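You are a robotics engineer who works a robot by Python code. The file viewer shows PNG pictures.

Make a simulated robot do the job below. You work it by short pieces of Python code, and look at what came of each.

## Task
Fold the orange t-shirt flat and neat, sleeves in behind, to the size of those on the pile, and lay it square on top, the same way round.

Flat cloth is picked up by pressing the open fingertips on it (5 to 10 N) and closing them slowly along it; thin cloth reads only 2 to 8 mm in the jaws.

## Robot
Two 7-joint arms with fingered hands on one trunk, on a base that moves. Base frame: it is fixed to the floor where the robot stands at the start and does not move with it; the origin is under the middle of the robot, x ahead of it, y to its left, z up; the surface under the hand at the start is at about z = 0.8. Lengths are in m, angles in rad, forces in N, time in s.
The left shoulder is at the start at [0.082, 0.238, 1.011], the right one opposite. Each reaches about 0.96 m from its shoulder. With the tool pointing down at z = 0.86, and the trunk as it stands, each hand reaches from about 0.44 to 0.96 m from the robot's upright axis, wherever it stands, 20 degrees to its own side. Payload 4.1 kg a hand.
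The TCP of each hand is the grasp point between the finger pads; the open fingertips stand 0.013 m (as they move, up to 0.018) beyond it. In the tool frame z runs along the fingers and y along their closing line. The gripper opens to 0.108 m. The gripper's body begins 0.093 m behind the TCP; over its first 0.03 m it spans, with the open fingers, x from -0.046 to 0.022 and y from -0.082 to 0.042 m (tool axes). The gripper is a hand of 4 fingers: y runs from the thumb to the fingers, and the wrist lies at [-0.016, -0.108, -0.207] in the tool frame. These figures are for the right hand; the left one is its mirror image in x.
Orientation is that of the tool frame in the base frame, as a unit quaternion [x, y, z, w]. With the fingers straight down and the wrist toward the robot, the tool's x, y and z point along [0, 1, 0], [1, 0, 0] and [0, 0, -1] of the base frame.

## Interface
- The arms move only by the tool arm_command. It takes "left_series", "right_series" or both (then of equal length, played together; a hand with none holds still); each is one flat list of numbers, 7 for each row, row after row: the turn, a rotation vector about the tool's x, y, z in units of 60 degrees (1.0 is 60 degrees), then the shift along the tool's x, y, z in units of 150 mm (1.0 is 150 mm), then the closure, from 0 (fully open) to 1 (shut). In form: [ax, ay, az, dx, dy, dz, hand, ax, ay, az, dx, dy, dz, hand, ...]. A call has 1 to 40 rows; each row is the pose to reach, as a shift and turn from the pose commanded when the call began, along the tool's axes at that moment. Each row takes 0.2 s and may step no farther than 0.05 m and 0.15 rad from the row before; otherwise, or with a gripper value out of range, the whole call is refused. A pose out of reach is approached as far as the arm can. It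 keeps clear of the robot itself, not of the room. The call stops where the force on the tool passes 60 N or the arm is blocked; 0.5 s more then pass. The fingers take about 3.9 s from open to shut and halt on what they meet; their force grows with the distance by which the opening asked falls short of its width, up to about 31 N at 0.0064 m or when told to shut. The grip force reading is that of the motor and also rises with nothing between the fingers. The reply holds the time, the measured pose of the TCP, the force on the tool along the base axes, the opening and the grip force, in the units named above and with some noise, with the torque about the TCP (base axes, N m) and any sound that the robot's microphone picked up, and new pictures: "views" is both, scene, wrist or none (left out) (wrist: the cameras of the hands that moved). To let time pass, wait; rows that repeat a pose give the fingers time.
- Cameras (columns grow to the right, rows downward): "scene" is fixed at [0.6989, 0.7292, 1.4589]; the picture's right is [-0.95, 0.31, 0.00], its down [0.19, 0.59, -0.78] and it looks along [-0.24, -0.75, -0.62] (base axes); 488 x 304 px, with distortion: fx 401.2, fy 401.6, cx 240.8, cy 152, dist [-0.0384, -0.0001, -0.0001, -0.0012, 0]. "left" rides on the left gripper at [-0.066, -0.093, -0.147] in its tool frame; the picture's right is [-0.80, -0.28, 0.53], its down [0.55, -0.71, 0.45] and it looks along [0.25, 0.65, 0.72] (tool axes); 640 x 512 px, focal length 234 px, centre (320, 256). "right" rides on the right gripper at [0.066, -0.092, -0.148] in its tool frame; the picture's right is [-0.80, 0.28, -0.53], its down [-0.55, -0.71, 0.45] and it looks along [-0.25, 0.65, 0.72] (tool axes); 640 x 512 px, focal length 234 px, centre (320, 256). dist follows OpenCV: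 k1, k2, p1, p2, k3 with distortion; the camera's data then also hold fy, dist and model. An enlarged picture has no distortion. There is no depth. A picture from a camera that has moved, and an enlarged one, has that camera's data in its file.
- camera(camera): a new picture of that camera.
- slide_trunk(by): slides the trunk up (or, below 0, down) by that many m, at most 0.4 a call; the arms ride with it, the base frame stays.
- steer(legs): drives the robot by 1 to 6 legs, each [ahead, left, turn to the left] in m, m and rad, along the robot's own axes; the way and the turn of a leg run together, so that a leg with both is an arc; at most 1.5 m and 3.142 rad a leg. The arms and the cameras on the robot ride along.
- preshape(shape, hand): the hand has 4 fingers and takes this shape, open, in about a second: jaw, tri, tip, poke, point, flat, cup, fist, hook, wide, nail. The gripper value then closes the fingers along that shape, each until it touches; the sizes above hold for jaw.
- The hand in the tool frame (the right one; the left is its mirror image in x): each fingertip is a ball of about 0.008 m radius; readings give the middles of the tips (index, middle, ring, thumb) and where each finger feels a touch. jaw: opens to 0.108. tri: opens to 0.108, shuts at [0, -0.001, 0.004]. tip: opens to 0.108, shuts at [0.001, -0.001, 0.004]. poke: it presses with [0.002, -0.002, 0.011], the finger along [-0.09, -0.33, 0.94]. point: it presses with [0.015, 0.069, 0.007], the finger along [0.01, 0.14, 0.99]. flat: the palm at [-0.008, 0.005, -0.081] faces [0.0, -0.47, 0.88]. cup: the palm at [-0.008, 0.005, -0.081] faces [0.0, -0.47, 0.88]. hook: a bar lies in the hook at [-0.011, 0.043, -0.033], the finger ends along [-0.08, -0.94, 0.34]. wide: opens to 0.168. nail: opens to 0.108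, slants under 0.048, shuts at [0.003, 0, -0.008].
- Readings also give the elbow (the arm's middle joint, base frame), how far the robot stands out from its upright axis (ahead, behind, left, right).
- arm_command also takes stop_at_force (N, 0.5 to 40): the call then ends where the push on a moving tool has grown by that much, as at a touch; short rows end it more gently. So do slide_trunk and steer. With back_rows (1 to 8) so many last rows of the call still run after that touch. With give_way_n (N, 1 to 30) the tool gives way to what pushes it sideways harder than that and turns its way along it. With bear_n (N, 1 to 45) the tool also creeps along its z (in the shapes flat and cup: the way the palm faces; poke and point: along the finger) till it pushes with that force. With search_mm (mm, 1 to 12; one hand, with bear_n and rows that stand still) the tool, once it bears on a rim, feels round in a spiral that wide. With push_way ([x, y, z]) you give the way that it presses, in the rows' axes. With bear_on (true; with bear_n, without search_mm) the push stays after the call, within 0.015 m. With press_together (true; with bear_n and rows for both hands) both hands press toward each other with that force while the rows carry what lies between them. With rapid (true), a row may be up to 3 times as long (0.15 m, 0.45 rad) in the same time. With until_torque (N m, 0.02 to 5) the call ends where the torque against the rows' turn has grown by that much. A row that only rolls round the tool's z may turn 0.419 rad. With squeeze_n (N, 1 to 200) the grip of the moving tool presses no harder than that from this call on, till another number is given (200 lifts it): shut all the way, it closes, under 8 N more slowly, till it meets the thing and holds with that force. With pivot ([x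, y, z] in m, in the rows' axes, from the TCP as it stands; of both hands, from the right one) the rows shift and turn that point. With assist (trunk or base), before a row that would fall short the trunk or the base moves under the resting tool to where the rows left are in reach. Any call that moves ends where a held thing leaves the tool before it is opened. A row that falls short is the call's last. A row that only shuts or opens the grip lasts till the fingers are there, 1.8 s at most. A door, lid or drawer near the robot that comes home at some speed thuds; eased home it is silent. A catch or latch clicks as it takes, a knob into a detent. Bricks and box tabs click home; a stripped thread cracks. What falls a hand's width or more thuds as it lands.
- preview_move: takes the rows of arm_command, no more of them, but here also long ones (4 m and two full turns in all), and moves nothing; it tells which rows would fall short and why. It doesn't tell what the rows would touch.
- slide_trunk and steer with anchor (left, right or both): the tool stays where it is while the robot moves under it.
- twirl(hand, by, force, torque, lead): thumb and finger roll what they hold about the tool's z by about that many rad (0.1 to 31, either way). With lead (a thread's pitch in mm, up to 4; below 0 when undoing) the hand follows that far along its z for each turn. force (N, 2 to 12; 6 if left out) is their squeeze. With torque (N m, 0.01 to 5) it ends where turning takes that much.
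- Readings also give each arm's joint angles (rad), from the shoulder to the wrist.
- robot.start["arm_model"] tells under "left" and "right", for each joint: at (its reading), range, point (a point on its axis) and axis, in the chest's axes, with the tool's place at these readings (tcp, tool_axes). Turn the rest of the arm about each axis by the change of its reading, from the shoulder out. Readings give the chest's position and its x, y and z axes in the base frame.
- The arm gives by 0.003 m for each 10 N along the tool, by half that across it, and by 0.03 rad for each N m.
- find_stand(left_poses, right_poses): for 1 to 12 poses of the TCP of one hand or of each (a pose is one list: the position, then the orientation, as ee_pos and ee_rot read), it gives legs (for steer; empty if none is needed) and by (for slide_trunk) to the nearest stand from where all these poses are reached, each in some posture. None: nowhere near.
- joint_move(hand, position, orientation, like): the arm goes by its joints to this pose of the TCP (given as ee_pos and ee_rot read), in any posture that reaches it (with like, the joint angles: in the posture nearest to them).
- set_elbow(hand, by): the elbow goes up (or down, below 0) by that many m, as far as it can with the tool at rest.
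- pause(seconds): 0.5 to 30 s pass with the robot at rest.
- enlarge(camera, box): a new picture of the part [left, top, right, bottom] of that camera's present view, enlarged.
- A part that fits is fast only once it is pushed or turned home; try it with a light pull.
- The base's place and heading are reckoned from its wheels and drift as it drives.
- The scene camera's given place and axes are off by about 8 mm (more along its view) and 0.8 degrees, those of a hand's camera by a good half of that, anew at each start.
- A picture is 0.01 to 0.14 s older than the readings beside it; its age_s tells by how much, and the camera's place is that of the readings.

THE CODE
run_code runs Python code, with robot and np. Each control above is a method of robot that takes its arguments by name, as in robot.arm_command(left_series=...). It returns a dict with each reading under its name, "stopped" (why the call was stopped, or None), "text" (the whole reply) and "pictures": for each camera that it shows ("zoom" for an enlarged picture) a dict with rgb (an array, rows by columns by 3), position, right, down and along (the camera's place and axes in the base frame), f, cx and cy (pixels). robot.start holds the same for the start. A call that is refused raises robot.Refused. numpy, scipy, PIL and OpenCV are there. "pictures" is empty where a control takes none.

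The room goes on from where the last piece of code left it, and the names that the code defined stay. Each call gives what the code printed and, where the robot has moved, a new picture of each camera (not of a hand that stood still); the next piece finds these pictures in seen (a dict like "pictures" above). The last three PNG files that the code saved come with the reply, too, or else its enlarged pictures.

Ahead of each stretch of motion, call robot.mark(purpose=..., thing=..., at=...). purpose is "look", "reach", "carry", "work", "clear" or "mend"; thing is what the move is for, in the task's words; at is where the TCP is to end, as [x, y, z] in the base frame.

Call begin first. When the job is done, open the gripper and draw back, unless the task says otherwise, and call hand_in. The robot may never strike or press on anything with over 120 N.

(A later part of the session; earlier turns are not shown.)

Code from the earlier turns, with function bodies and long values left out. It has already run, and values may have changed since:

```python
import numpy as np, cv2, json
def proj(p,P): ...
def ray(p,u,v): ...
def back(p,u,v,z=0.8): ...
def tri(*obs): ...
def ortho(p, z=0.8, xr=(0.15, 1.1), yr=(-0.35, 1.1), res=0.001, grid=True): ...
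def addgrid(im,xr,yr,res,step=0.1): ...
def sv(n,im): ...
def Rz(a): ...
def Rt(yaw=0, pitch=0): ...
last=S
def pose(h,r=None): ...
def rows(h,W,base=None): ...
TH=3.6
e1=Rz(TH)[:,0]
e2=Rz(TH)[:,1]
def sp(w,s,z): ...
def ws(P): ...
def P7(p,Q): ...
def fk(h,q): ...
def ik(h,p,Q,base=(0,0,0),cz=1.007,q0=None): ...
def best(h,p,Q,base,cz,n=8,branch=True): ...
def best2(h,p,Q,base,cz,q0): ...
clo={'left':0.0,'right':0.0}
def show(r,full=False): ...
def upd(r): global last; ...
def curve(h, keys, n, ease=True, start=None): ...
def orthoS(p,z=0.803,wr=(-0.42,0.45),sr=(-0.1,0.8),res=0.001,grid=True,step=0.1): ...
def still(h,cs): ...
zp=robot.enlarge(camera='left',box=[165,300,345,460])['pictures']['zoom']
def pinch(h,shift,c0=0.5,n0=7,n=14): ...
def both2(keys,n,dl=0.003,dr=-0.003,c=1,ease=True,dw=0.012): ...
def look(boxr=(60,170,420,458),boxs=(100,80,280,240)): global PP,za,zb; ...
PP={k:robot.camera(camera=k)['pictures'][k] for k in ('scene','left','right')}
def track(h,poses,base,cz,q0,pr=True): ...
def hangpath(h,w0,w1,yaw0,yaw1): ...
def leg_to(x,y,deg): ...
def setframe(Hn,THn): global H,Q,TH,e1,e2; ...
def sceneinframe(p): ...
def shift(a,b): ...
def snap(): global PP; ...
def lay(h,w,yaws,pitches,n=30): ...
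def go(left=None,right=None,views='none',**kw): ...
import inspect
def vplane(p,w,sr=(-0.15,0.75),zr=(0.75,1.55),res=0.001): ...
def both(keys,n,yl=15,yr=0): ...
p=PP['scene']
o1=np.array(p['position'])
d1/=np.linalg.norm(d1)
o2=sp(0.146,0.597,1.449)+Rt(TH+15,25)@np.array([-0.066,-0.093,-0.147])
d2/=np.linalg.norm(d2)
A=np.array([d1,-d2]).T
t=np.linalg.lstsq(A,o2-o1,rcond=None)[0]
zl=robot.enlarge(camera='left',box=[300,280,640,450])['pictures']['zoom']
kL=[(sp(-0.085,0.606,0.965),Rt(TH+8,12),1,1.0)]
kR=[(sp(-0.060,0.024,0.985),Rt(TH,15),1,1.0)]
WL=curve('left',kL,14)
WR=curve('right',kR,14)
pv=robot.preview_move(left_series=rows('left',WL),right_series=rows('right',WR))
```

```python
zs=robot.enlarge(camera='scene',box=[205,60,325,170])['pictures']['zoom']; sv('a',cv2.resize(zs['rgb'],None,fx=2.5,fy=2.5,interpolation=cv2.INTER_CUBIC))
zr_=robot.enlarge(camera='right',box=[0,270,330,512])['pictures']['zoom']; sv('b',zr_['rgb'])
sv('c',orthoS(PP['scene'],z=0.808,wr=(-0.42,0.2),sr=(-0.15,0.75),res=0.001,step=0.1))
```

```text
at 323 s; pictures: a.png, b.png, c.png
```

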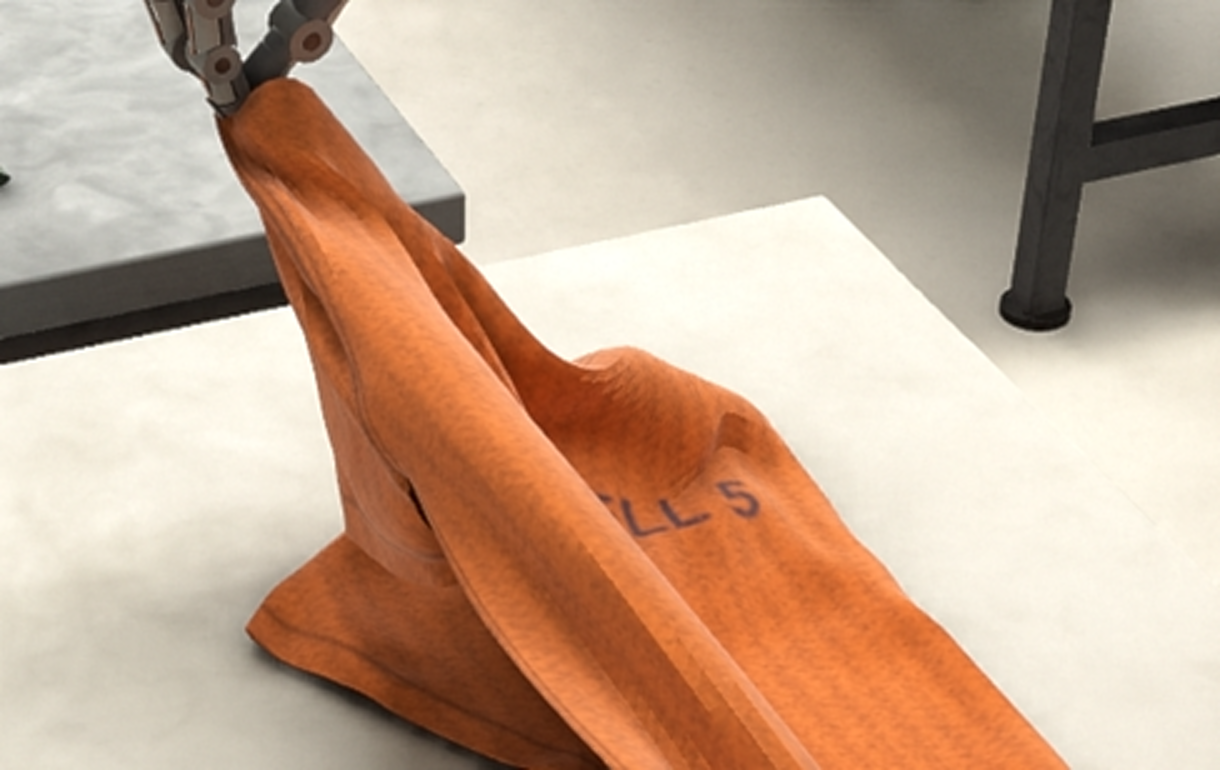

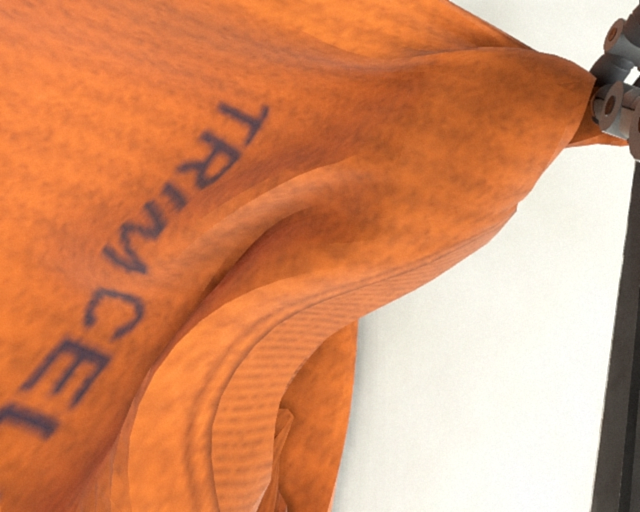

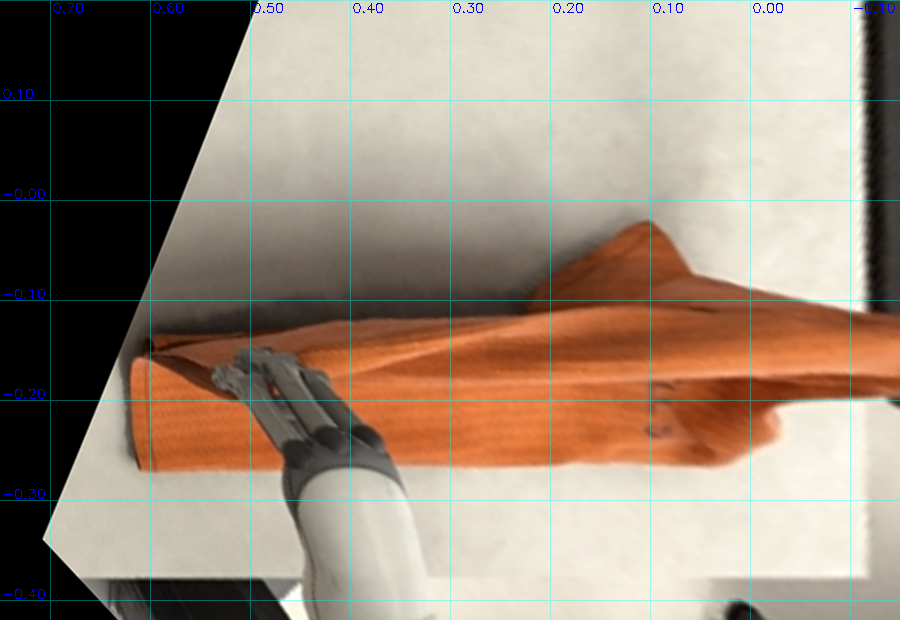

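```python
r=upd(robot.slide_trunk(by=-0.2,anchor='both')); show(r)
kL=[(sp(0.0,0.607,0.875),Rt(TH+5,12),1,0.6),(sp(0.036,0.607,0.826),Rt(TH+3,10),1,1.0)]
kR=[(sp(0.035,0.020,0.885),Rt(TH,18),1,0.6),(sp(0.080,0.016,0.826),Rt(TH,18),1,1.0)]
WL=curve('left',kL,12);WR=curve('right',kR,12)
pv=robot.preview_move(left_series=rows('left',WL),right_series=rows('right',WR)); print(pv['text'][:300])
if pv['text'].startswith('every'):
    r=go(left=WL,right=WR); show(r)
    snap()
    sv('a',orthoS(PP['right'],wr=(-0.35,0.2),sr=(-0.1,0.75),res=0.001,step=0.1))
    sv('b',orthoS(PP['scene'],z=0.806,wr=(-0.35,0.2),sr=(-0.1,0.75),res=0.001,step=0.1))
    zs=robot.enlarge(camera='scene',box=[140,60,440,304])['pictures']['zoom']; sv('c',cv2.resize(zs['rgb'],None,fx=2,fy=2,interpolation=cv2.INTER_CUBIC))
```

```text
stopped: None t 326.4
left [0.42  0.404 0.966] ws [-0.085  0.604  0.966] F [1.0, -0.4, -0.5] w 0.0011 gf 21.4 q [0.894, 1.312, -1.147, 2.159, 0.461, -1.175, 1.517]
right [ 0.475 -0.174  0.985] ws [-0.061  0.024  0.985] F [-0.5, 1.8, -0.5] w 0.0039 gf 22.3 q [1.6, 1.211, -1.691, 1.815, -2.339, 0.78, -1.773]
every row is in reach
left fingertips at the last pose, as now bent (base frame): [[0.556, 0.404, 0.822], [0.55, 0.423, 0.822], [0.544, 0.441, 0.825], [0.54, 0.411, 0.822]]
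right fingertips at the last pose, as now bent (base frame): [[0.628, -0.167, 0.825], [0.626, -0.186, 0.824], [0.622, -0.203, 0
stopped: None t 329.4
left [0.541 0.413 0.825] ws [0.036 0.607 0.825] F [0.7, -3.4, -0.3] w 0.0011 gf 21.6 q [0.878, 0.979, -1.229, 1.524, 0.41, -0.794, 1.316]
right [ 0.616 -0.174  0.825] ws [0.08  0.016 0.825] F [-1.0, 1.1, 0.1] w 0.0039 gf 22.2 q [1.34, 0.796, -1.689, 1.087, -2.485, 0.435, -1.792]
at 329 s; pictures: scene, right, left, a.png, b.png, c.png
```

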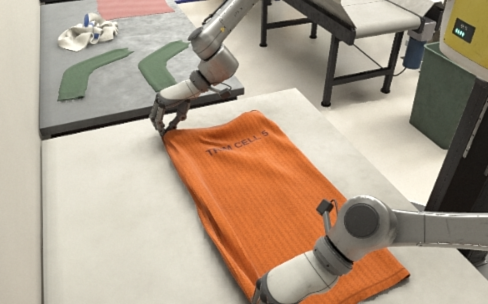

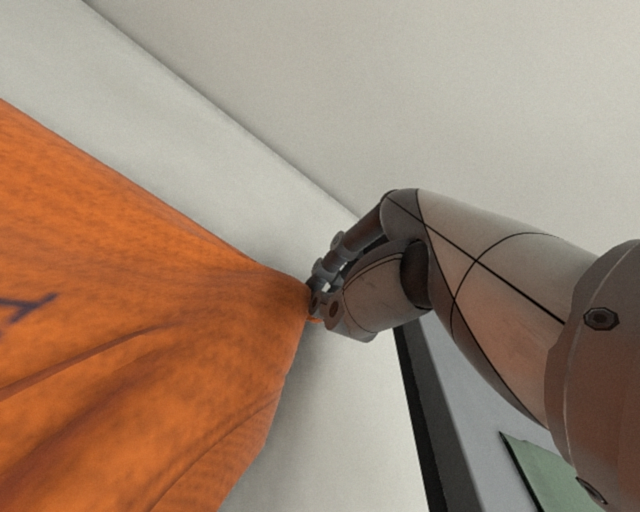

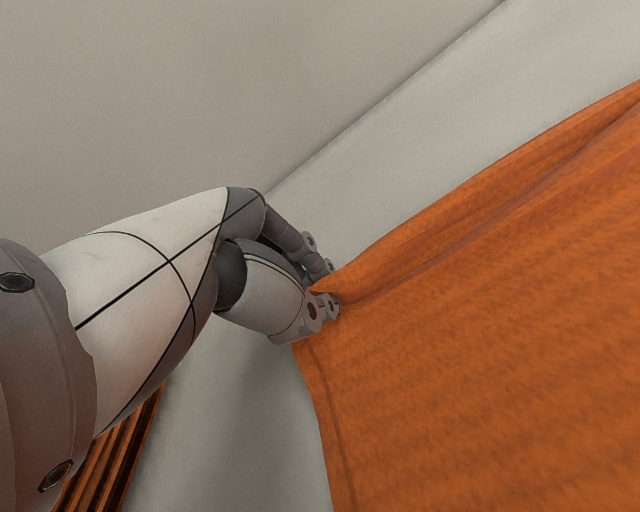

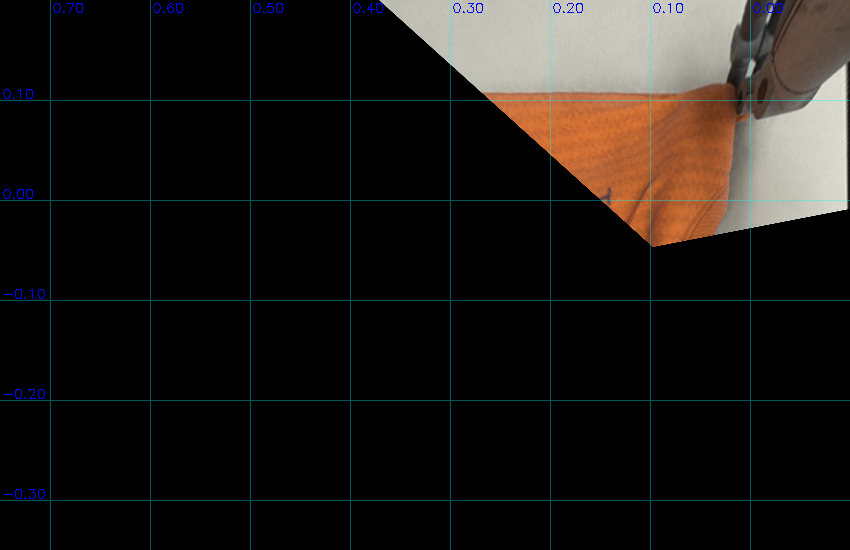

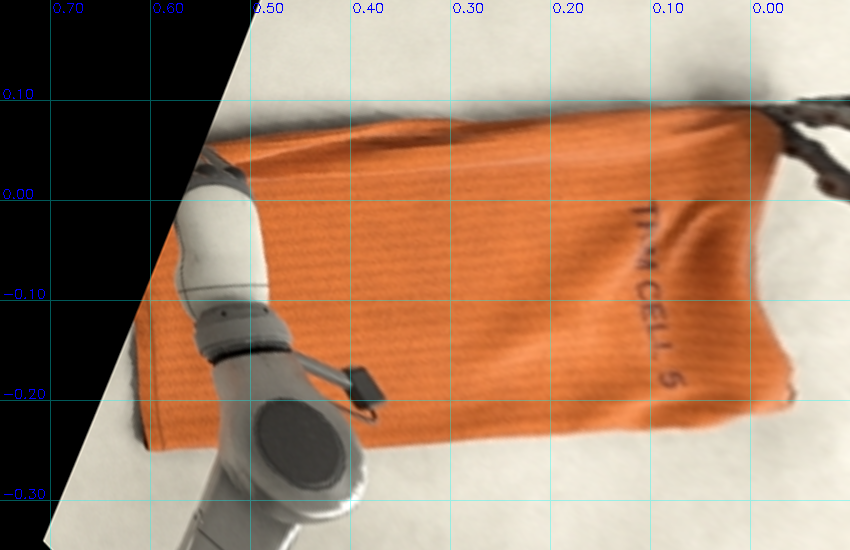

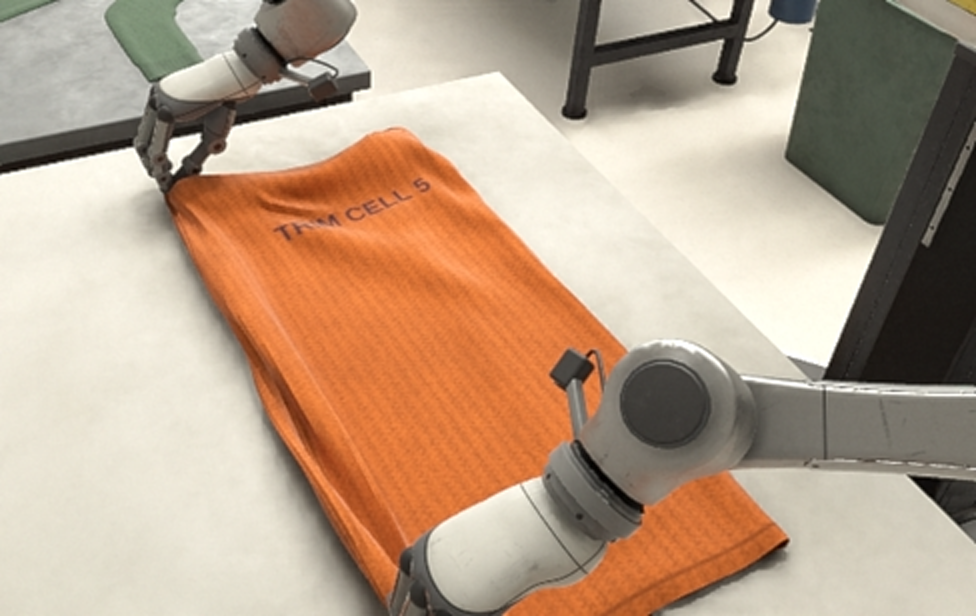

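```python
robot.mark(purpose='clear',thing='orange t-shirt',at=[float(x) for x in sp(-0.03,0.31,0.95)])
pl,Ql=pose('left');pr,Qr=pose('right')
WL=[(pl+np.array([0,0,0.001*i])+e1*0.001*i,Ql,1-0.06*i) for i in range(1,7)]
WR=[(pr+np.array([0,0,0.001*i])+e1*0.001*i,Qr,1-0.06*i) for i in range(1,7)]
cl=dict(clo); clo['left']=clo['right']=0.64
WL+=curve('left',[(sp(0.04,0.612,0.875),Rt(TH+3,6),0.45,0.45),(sp(-0.01,0.62,0.94),Rt(TH,0),0.38,1)],9,start=WL[-1][:2])
WR+=curve('right',[(sp(0.078,0.008,0.875),Rt(TH,12),0.45,0.4),(sp(-0.02,-0.02,0.96),Rt(TH,0),0.38,1)],9,start=WR[-1][:2])
clo.update(cl)
r=go(left=WL,right=WR); show(r)
snap()
sv('a',orthoS(PP['right'],z=0.808,wr=(-0.3,0.2),sr=(-0.1,0.4),res=0.0006,step=0.05))
sv('b',orthoS(PP['left'],z=0.806,wr=(-0.3,0.2),sr=(0.25,0.75),res=0.0006,step=0.05))
zs=robot.enlarge(camera='scene',box=[140,60,440,304])['pictures']['zoom']; sv('c',cv2.resize(zs['rgb'],None,fx=2,fy=2,interpolation=cv2.INTER_CUBIC))
```

```text
stopped: None t 333.6
left [0.496 0.424 0.941] ws [-0.008  0.62   0.941] F [-1.0, 1.4, 1.0] w 0.0683 gf 0.1 q [1.093, 1.199, -1.243, 1.773, 0.908, -0.976, 1.08]
right [ 0.519 -0.217  0.961] ws [-0.019 -0.021  0.961] F [-0.3, -0.6, 1.0] w 0.0655 gf 0.0 q [1.662, 1.103, -1.918, 1.375, -1.607, 0.604, -2.435]
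at 334 s; pictures: scene, right, left, a.png, b.png, c.png
```

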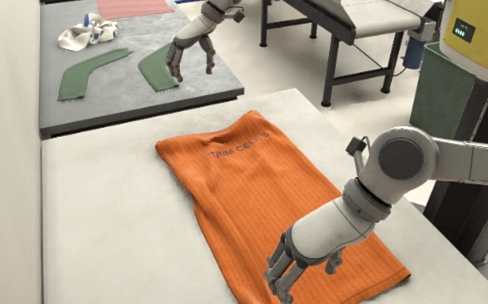

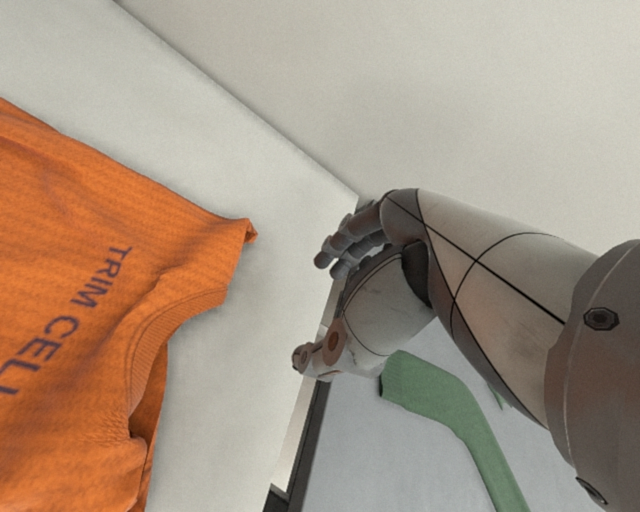

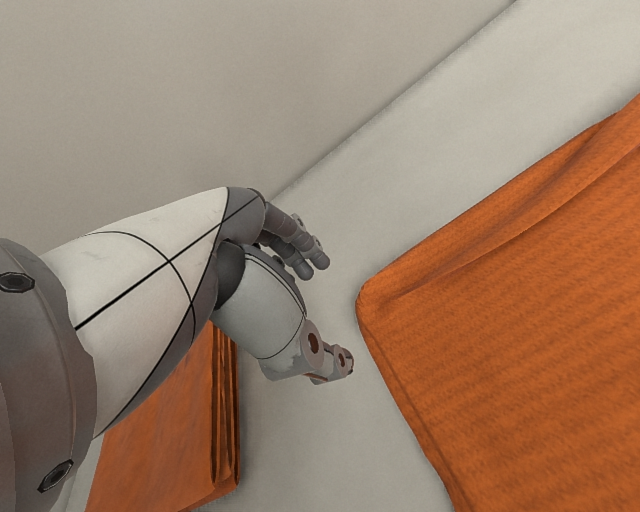

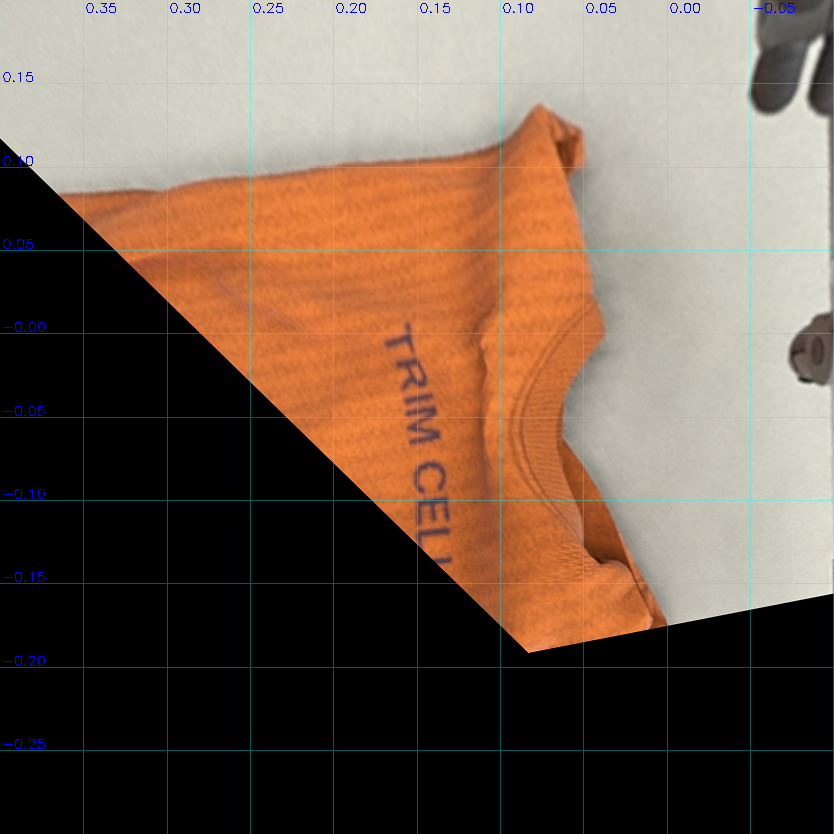

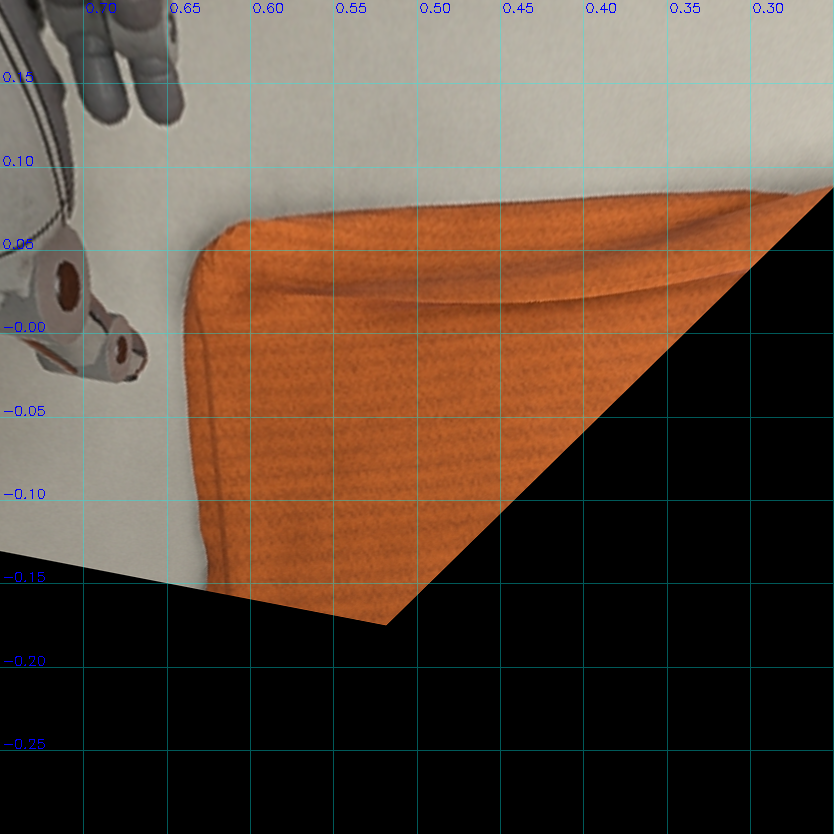

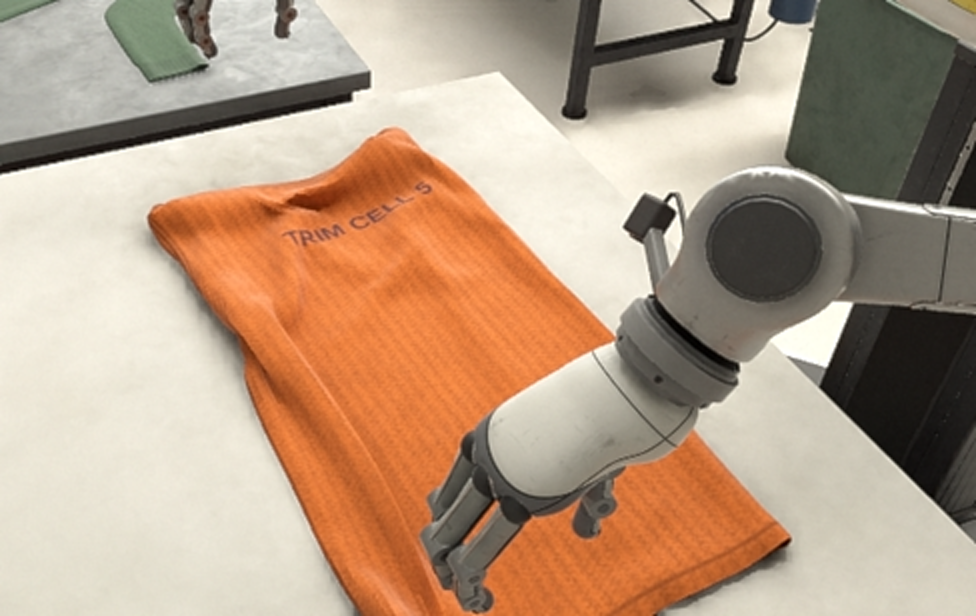

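```python
zr_=robot.enlarge(camera='right',box=[40,190,340,512])['pictures']['zoom']; sv('a',cv2.resize(zr_['rgb'],None,fx=1.8,fy=1.8,interpolation=cv2.INTER_CUBIC))
zs=robot.enlarge(camera='scene',box=[145,95,295,195])['pictures']['zoom']; sv('b',cv2.resize(zs['rgb'],None,fx=2.5,fy=2.5,interpolation=cv2.INTER_CUBIC))
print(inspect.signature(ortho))
sv('c',ortho(zp,0.855,(0.35,0.8),(0.6,1.0),0.0005))
```

```text
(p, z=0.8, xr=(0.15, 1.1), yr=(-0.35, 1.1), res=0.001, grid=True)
at 334 s; pictures: a.png, b.png, c.png
```

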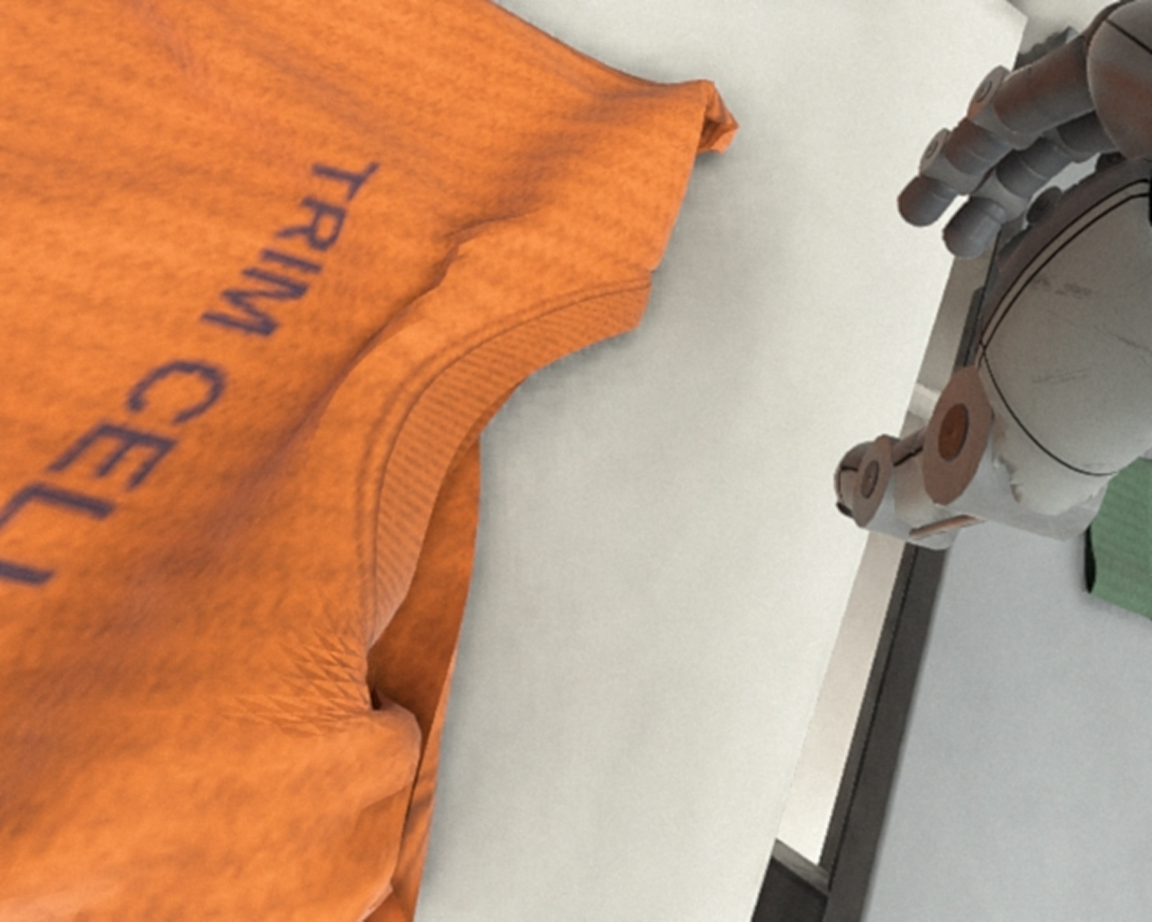

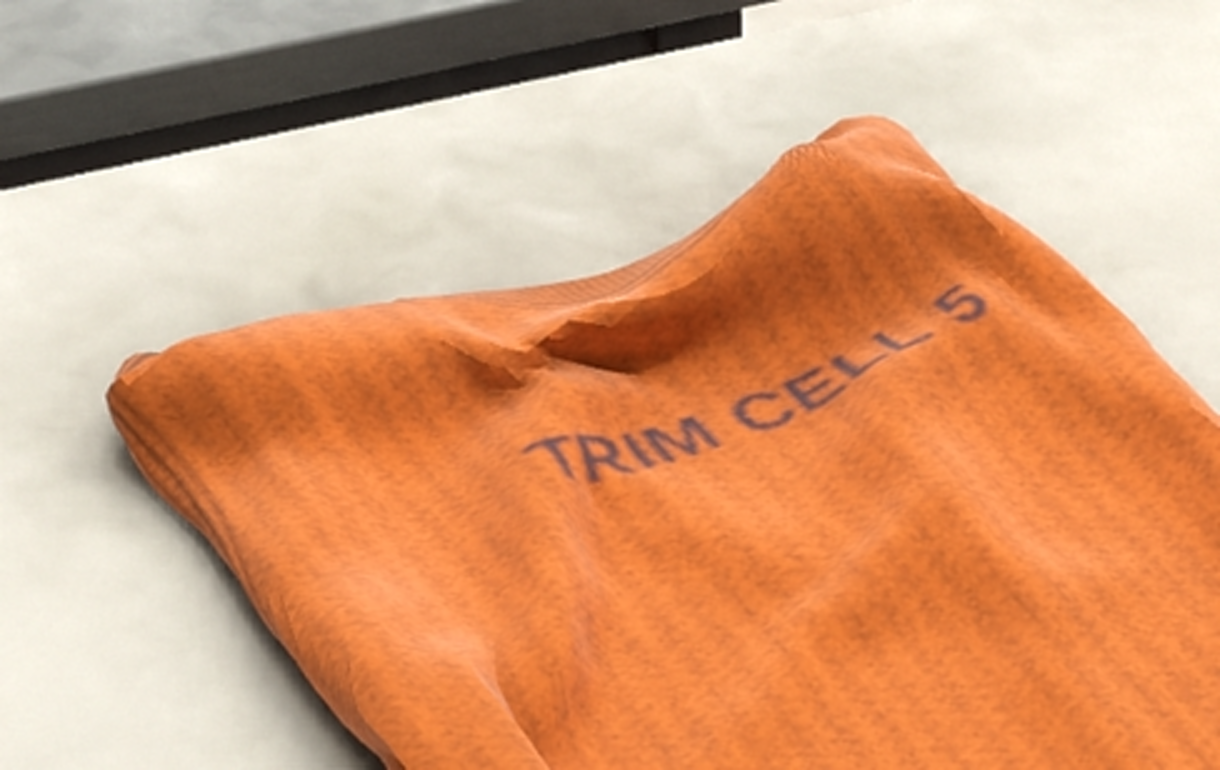

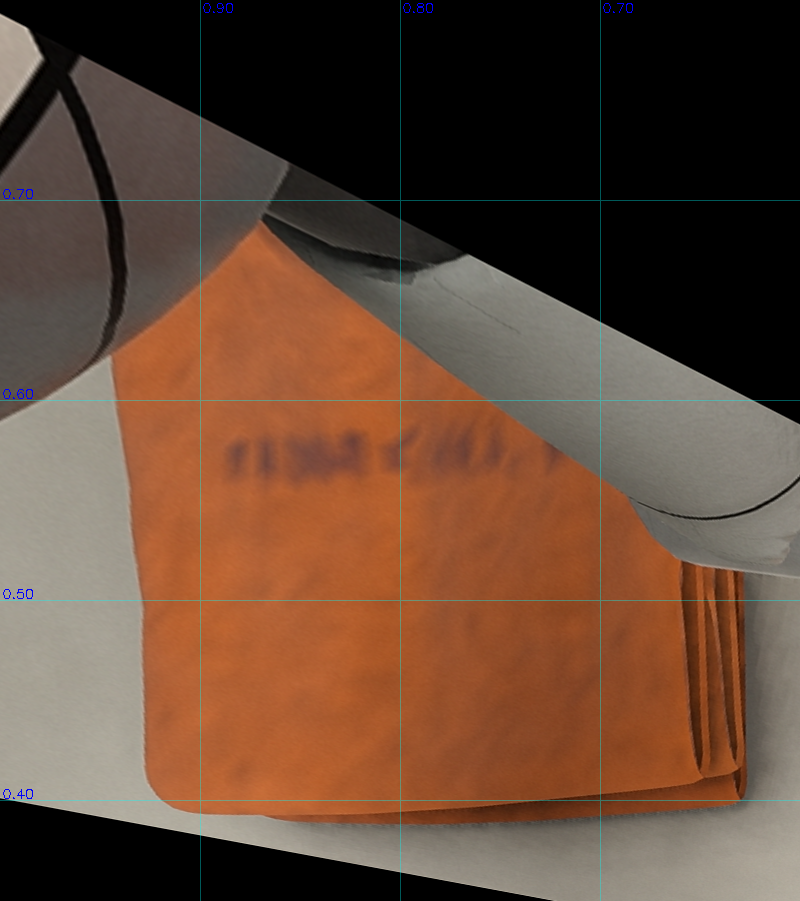

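```python
QLp=Rt(TH,0);QRp=Rt(TH,0)
kL=[(sp(-0.008,0.614,0.86),QLp,0.36,0.55),(sp(-0.008,0.612,0.836),QLp,0.36,0.78),(sp(-0.008,0.612,0.821),QLp,0.36,1.0)]
kR=[(sp(0.052,0.022,0.862),QRp,0.42,0.55),(sp(0.058,0.040,0.835),QRp,0.42,0.78),(sp(0.058,0.060,0.820),QRp,0.42,1.0)]
WL=curve('left',kL,12);WR=curve('right',kR,12)
pv=robot.preview_move(left_series=rows('left',WL),right_series=rows('right',WR)); print(pv['text'][:900])
np.set_printoptions(precision=2)
for h,s in (('left',0.612),('right',0.04)):
    track(h,[(sp(w,s,z),Rt(TH,p)) for w,z,p in ((0.03,0.88,0),(0.058 if h=='right' else -0.008,0.814,0),(0.0,0.92,0),(-0.12,1.04,0),(-0.2,1.1,0),(-0.08,0.97,20),(0.04,0.83,35))],(-0.229,0.0645,0.5),1.2,last[h+'_joint angles'])
np.set_printoptions(precision=3)
```

```text
every row is in reach
left fingertips at the last pose, as now bent (base frame): [[0.539, 0.409, 0.816], [0.538, 0.427, 0.816], [0.538, 0.446, 0.82], [0.456, 0.418, 0.817]]
right fingertips at the last pose, as now bent (base frame): [[0.631, -0.121, 0.816], [0.632, -0.139, 0.816], [0.633, -0.158, 0.82], [0.55, -0.138, 0.817]]
   l [0.03 0.61 0.88] [ 1.06  1.06 -1.28  1.57  0.86 -0.88  1.04] err 0.0 el [0.12 0.58 1.15]
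   l [-0.01  0.61  0.81] [ 0.92  1.06 -1.28  1.62  0.69 -0.84  1.16] err 0.0 el [0.1  0.59 1.11]
   l [0.   0.61 0.92] [ 1.06  1.16 -1.23  1.73  0.88 -0.96  1.08] err 0.0 el [0.1  0.6  1.17]
   l [-0.12  0.61  1.04] [ 1.11  1.48 -1.1   2.21  1.02 -1.16  1.2 ] err 0.0 el [0.02 0.65 1.25]
   l [-0.2   0.61  1.1 ] [ 1.05  1.65 -0.87  2.44  1.19 -1.25  1.23] err 0.0 el [-0.04  0.67  1.28]
   l [-0.08  0.61  0.97] [ 0.66  1.32 -0.93  2.15  0.29 -1.01  1.39] err 0.0 el [0.   0.65 1.14]
   l [0.04 0.61 0.83] [ 0.5   0.84 -0.82  1.45 -0.41 -0.57  1.56] err 0.0 el [0.03 0.56 0.98]
   r [0.03 0.04 0.88] [ 1.55  0.83 -1.91  1.12 -1.63  0.55 -2.38] err 0.0 el [ 0.21 -0.33  1.25]
   r [0.06 0.04 0.81] [ 1.4   0.7  -1.85  0.87 -1.55  0.5  -2.56] err 0.0 el [ 0.23 -0.3   1.18]
   r [0.   0.04 0.92] [ 1.63  0.93 -1.9   1.3  -1.71  0.62 -2.28] err 0.0 el [ 0.2  -0.35  1.29]
   r [-0.12  0.04  1.04] [ 1.88  1.23 -1.89  1.81 -1.78  0.84 -2.09] err 0.0 el [ 0.11 -0.42  1.37]
   r [-0.2   0.04  1.1 ] [ 2.03  1.4  -1.86  2.04 -1.72  0.98 -2.06] err 0.0 el [ 0.05 -0.45  1.4 ]
   r [-0.08  0.04  0.97] [ 1.51  1.2  -1.6   1.96 -2.56  0.91 -1.61] err 0.0 el [ 0.13 -0.44  1.28]
   r [0.04 0.04 0.83] [ 0.45  0.37 -0.07  1.41 -2.86  0.58 -3.  ] err 0.18 el [ 0.05 -0.29  0.89]
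at 334 s; pictures: scene
```

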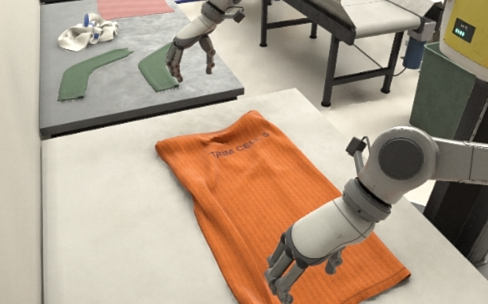

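```python
robot.mark(purpose='reach',thing='orange t-shirt, second fold line at shoulder and hem',at=[float(x) for x in sp(0.058,0.03,0.814)])
r=go(left=WL,right=WR); show(r)
pl,Ql=pose('left');pr,Qr=pose('right')
WR=[(pr,Qr,0.42)]*4+[(pr-e2*0.032*t,Qr,0.42) for t in np.arange(1,7)/6]
WL=[(pl,Ql,0.36)]*10
r=go(left=WL,right=WR,bear_n=5); show(r)
snap()
zr_=robot.enlarge(camera='right',box=[100,220,420,476])['pictures']['zoom']; sv('a',cv2.resize(zr_['rgb'],None,fx=1.5,fy=1.5,interpolation=cv2.INTER_CUBIC))
zs=robot.enlarge(camera='scene',box=[145,85,295,185])['pictures']['zoom']; sv('b',cv2.resize(zs['rgb'],None,fx=2.2,fy=2.2,interpolation=cv2.INTER_CUBIC))
```

```text
stopped: None t 337.2
left [0.497 0.416 0.821] ws [-0.008  0.612  0.821] F [0.5, 0.7, -0.6] w 0.0678 gf 0.1 q [0.937, 1.066, -1.3, 1.632, 0.681, -0.831, 1.182]
right [ 0.591 -0.132  0.82 ] ws [0.057 0.06  0.82 ] F [0.2, -2.0, -0.2] w 0.0641 gf 0.0 q [1.445, 0.684, -1.913, 0.894, -1.546, 0.485, -2.484]
stopped: None t 339.7
left [0.497 0.415 0.816] ws [-0.008  0.612  0.816] F [-0.8, 0.4, 4.0] w 0.0683 gf 0.1 q [0.927, 1.058, -1.299, 1.621, 0.667, -0.822, 1.185]
right [ 0.593 -0.164  0.815] ws [0.057 0.028 0.815] F [0.4, 2.4, 4.0] w 0.0468 gf 1.7 q [1.403, 0.724, -1.88, 0.873, -1.511, 0.466, -2.583]
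at 340 s; pictures: scene, right, left, a.png, b.png
```

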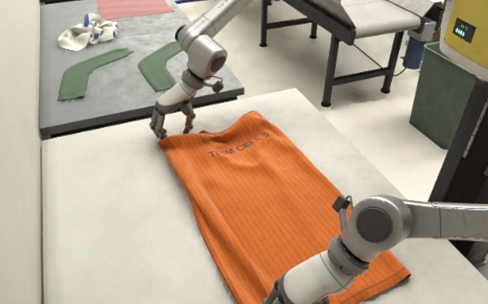

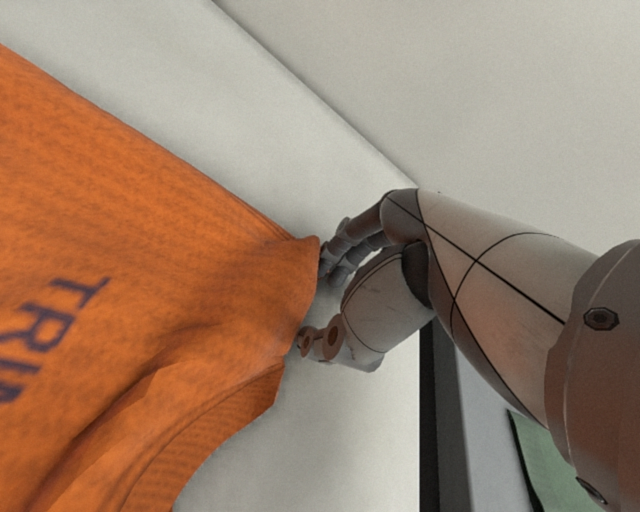

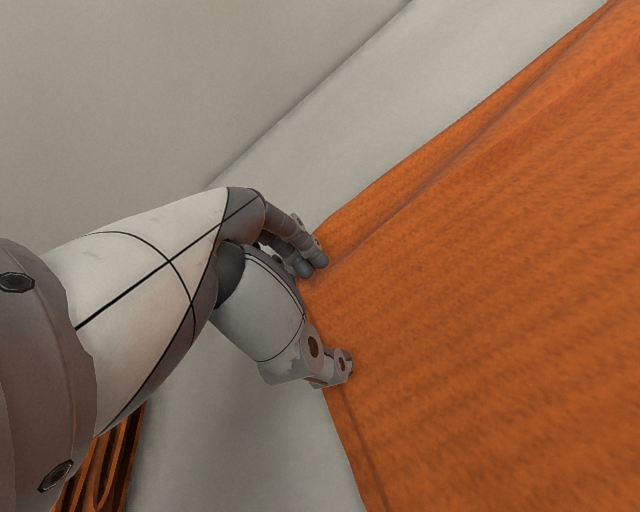

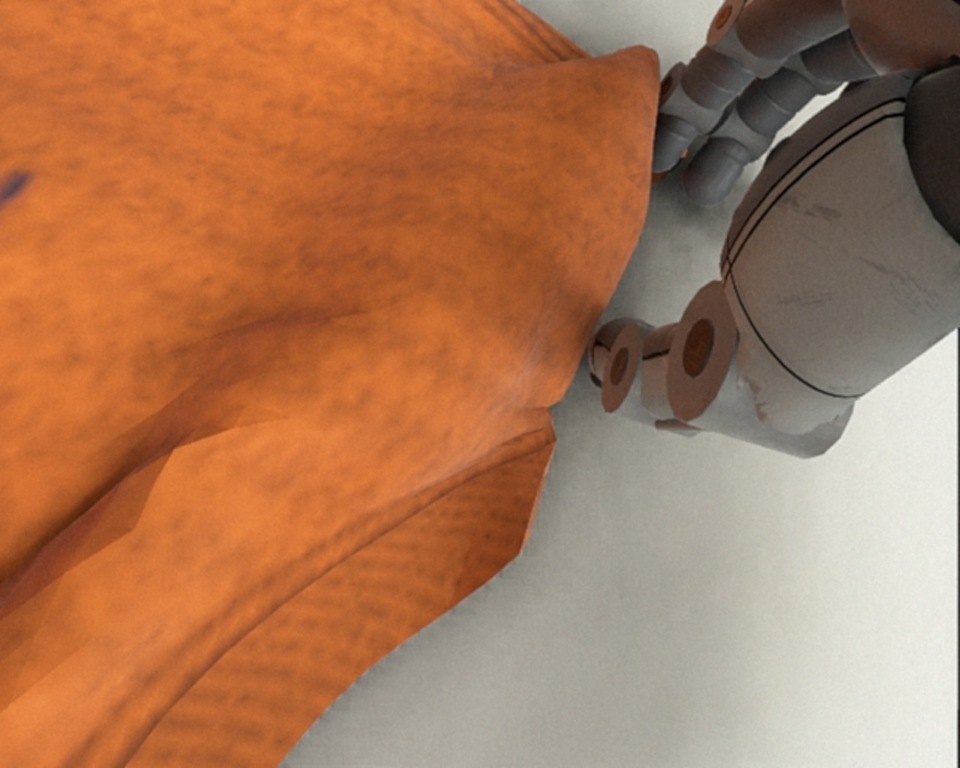

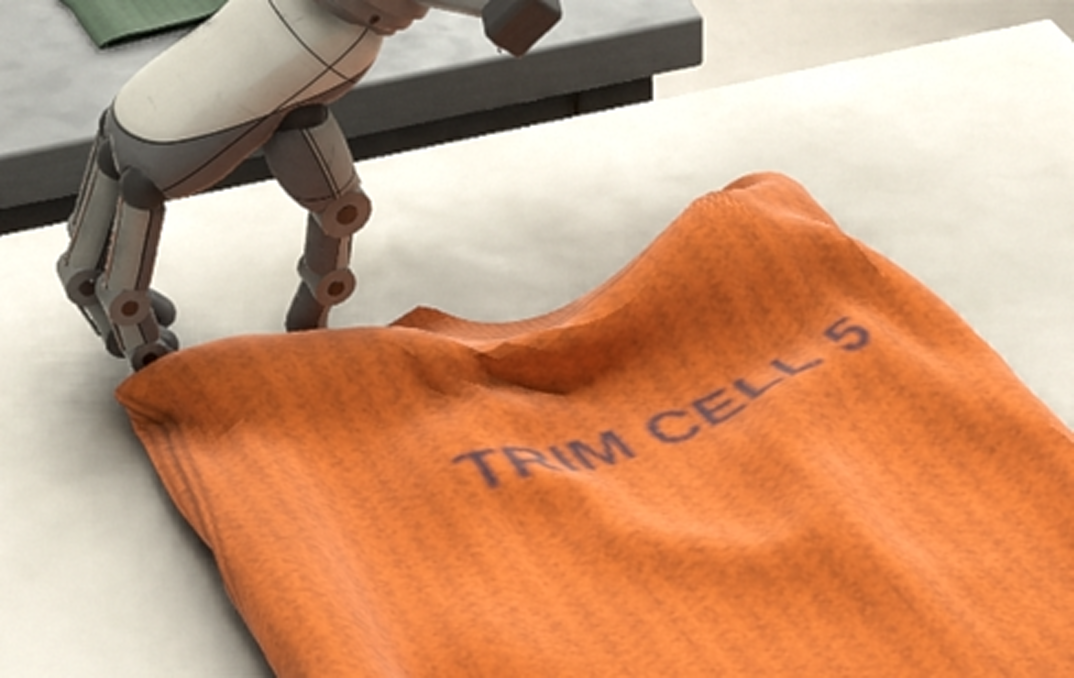

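```python
sv('a',orthoS(PP['right'],z=0.815,wr=(-0.08,0.16),sr=(-0.05,0.22),res=0.0003,step=0.02))
zr_=robot.enlarge(camera='right',box=[270,215,380,303])['pictures']['zoom']; sv('b',zr_['rgb'])
print(ws(PP['right']['position']))
print([k for k in last if 'right' in k])
for k in last:
    if 'right' in k and ('tip' in k or 'touch' in k): print(k,last[k])
```

```text
[-0.036  0.094  0.961]
['right_ee_pos', 'right_ee_rot', 'right_wrist_force', 'right_moment', 'right_grip_width', 'right_grasp_force', 'right_shape', 'right_fingertips', 'right_joint angles', 'right_elbow', "right joints allow a turn about the tool's z of", 'right_mean force', 'stopped in row 16 (right hand)']
right_fingertips [[0.0091, 0.0312, 0.0042], [-0.0092, 0.0309, 0.0033], [-0.0275, 0.0269, 0.0001], [-0.0025, -0.0279, 0.0026]]
at 340 s; pictures: a.png, b.png
```

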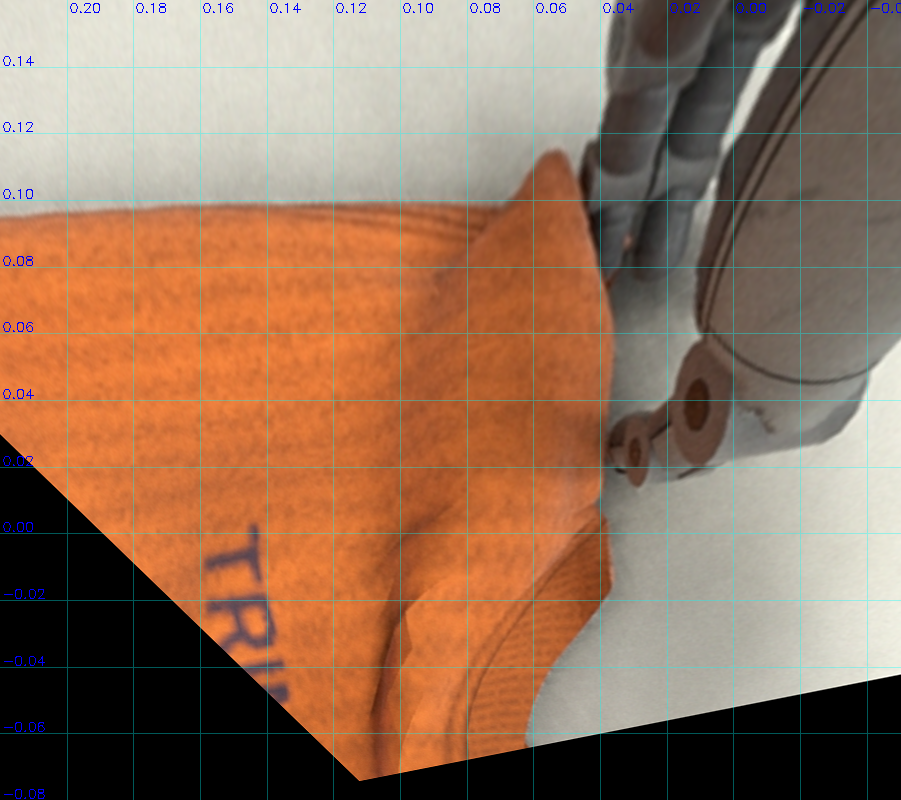

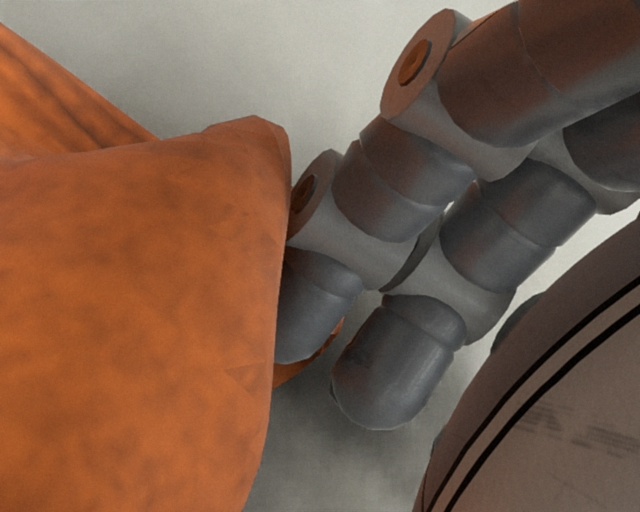

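```python
robot.mark(purpose='work',thing='orange t-shirt, smooth the shoulder',at=[float(x) for x in sp(0.06,-0.01,0.814)])
pl,Ql=pose('left');pr,Qr=pose('right')
WR=[(pr,Qr,0.42)]*1+[(pr+(-e2*0.038+e1*0.004)*t,Qr,0.42) for t in np.arange(1,8)/7]
WL=[(pl,Ql,0.36)]*8
r=go(left=WL,right=WR,bear_n=5); show(r)
snap()
sv('a',orthoS(PP['right'],z=0.81,wr=(-0.08,0.16),sr=(-0.07,0.2),res=0.0003,step=0.02))
zs=robot.enlarge(camera='scene',box=[145,85,295,185])['pictures']['zoom']; sv('b',cv2.resize(zs['rgb'],None,fx=2.2,fy=2.2,interpolation=cv2.INTER_CUBIC))
```

```text
stopped: None t 341.9
left [0.497 0.415 0.815] ws [-0.008  0.612  0.815] F [-1.3, 0.0, 4.7] w 0.068 gf 0.0 q [0.927, 1.056, -1.299, 1.62, 0.663, -0.82, 1.187]
right [ 0.599 -0.202  0.813] ws [ 0.061 -0.01   0.813] F [-0.3, 1.8, 4.4] w 0.065 gf 13.2 q [1.342, 0.763, -1.808, 0.815, -1.429, 0.468, -2.763]
at 342 s; pictures: scene, right, a.png, b.png
```

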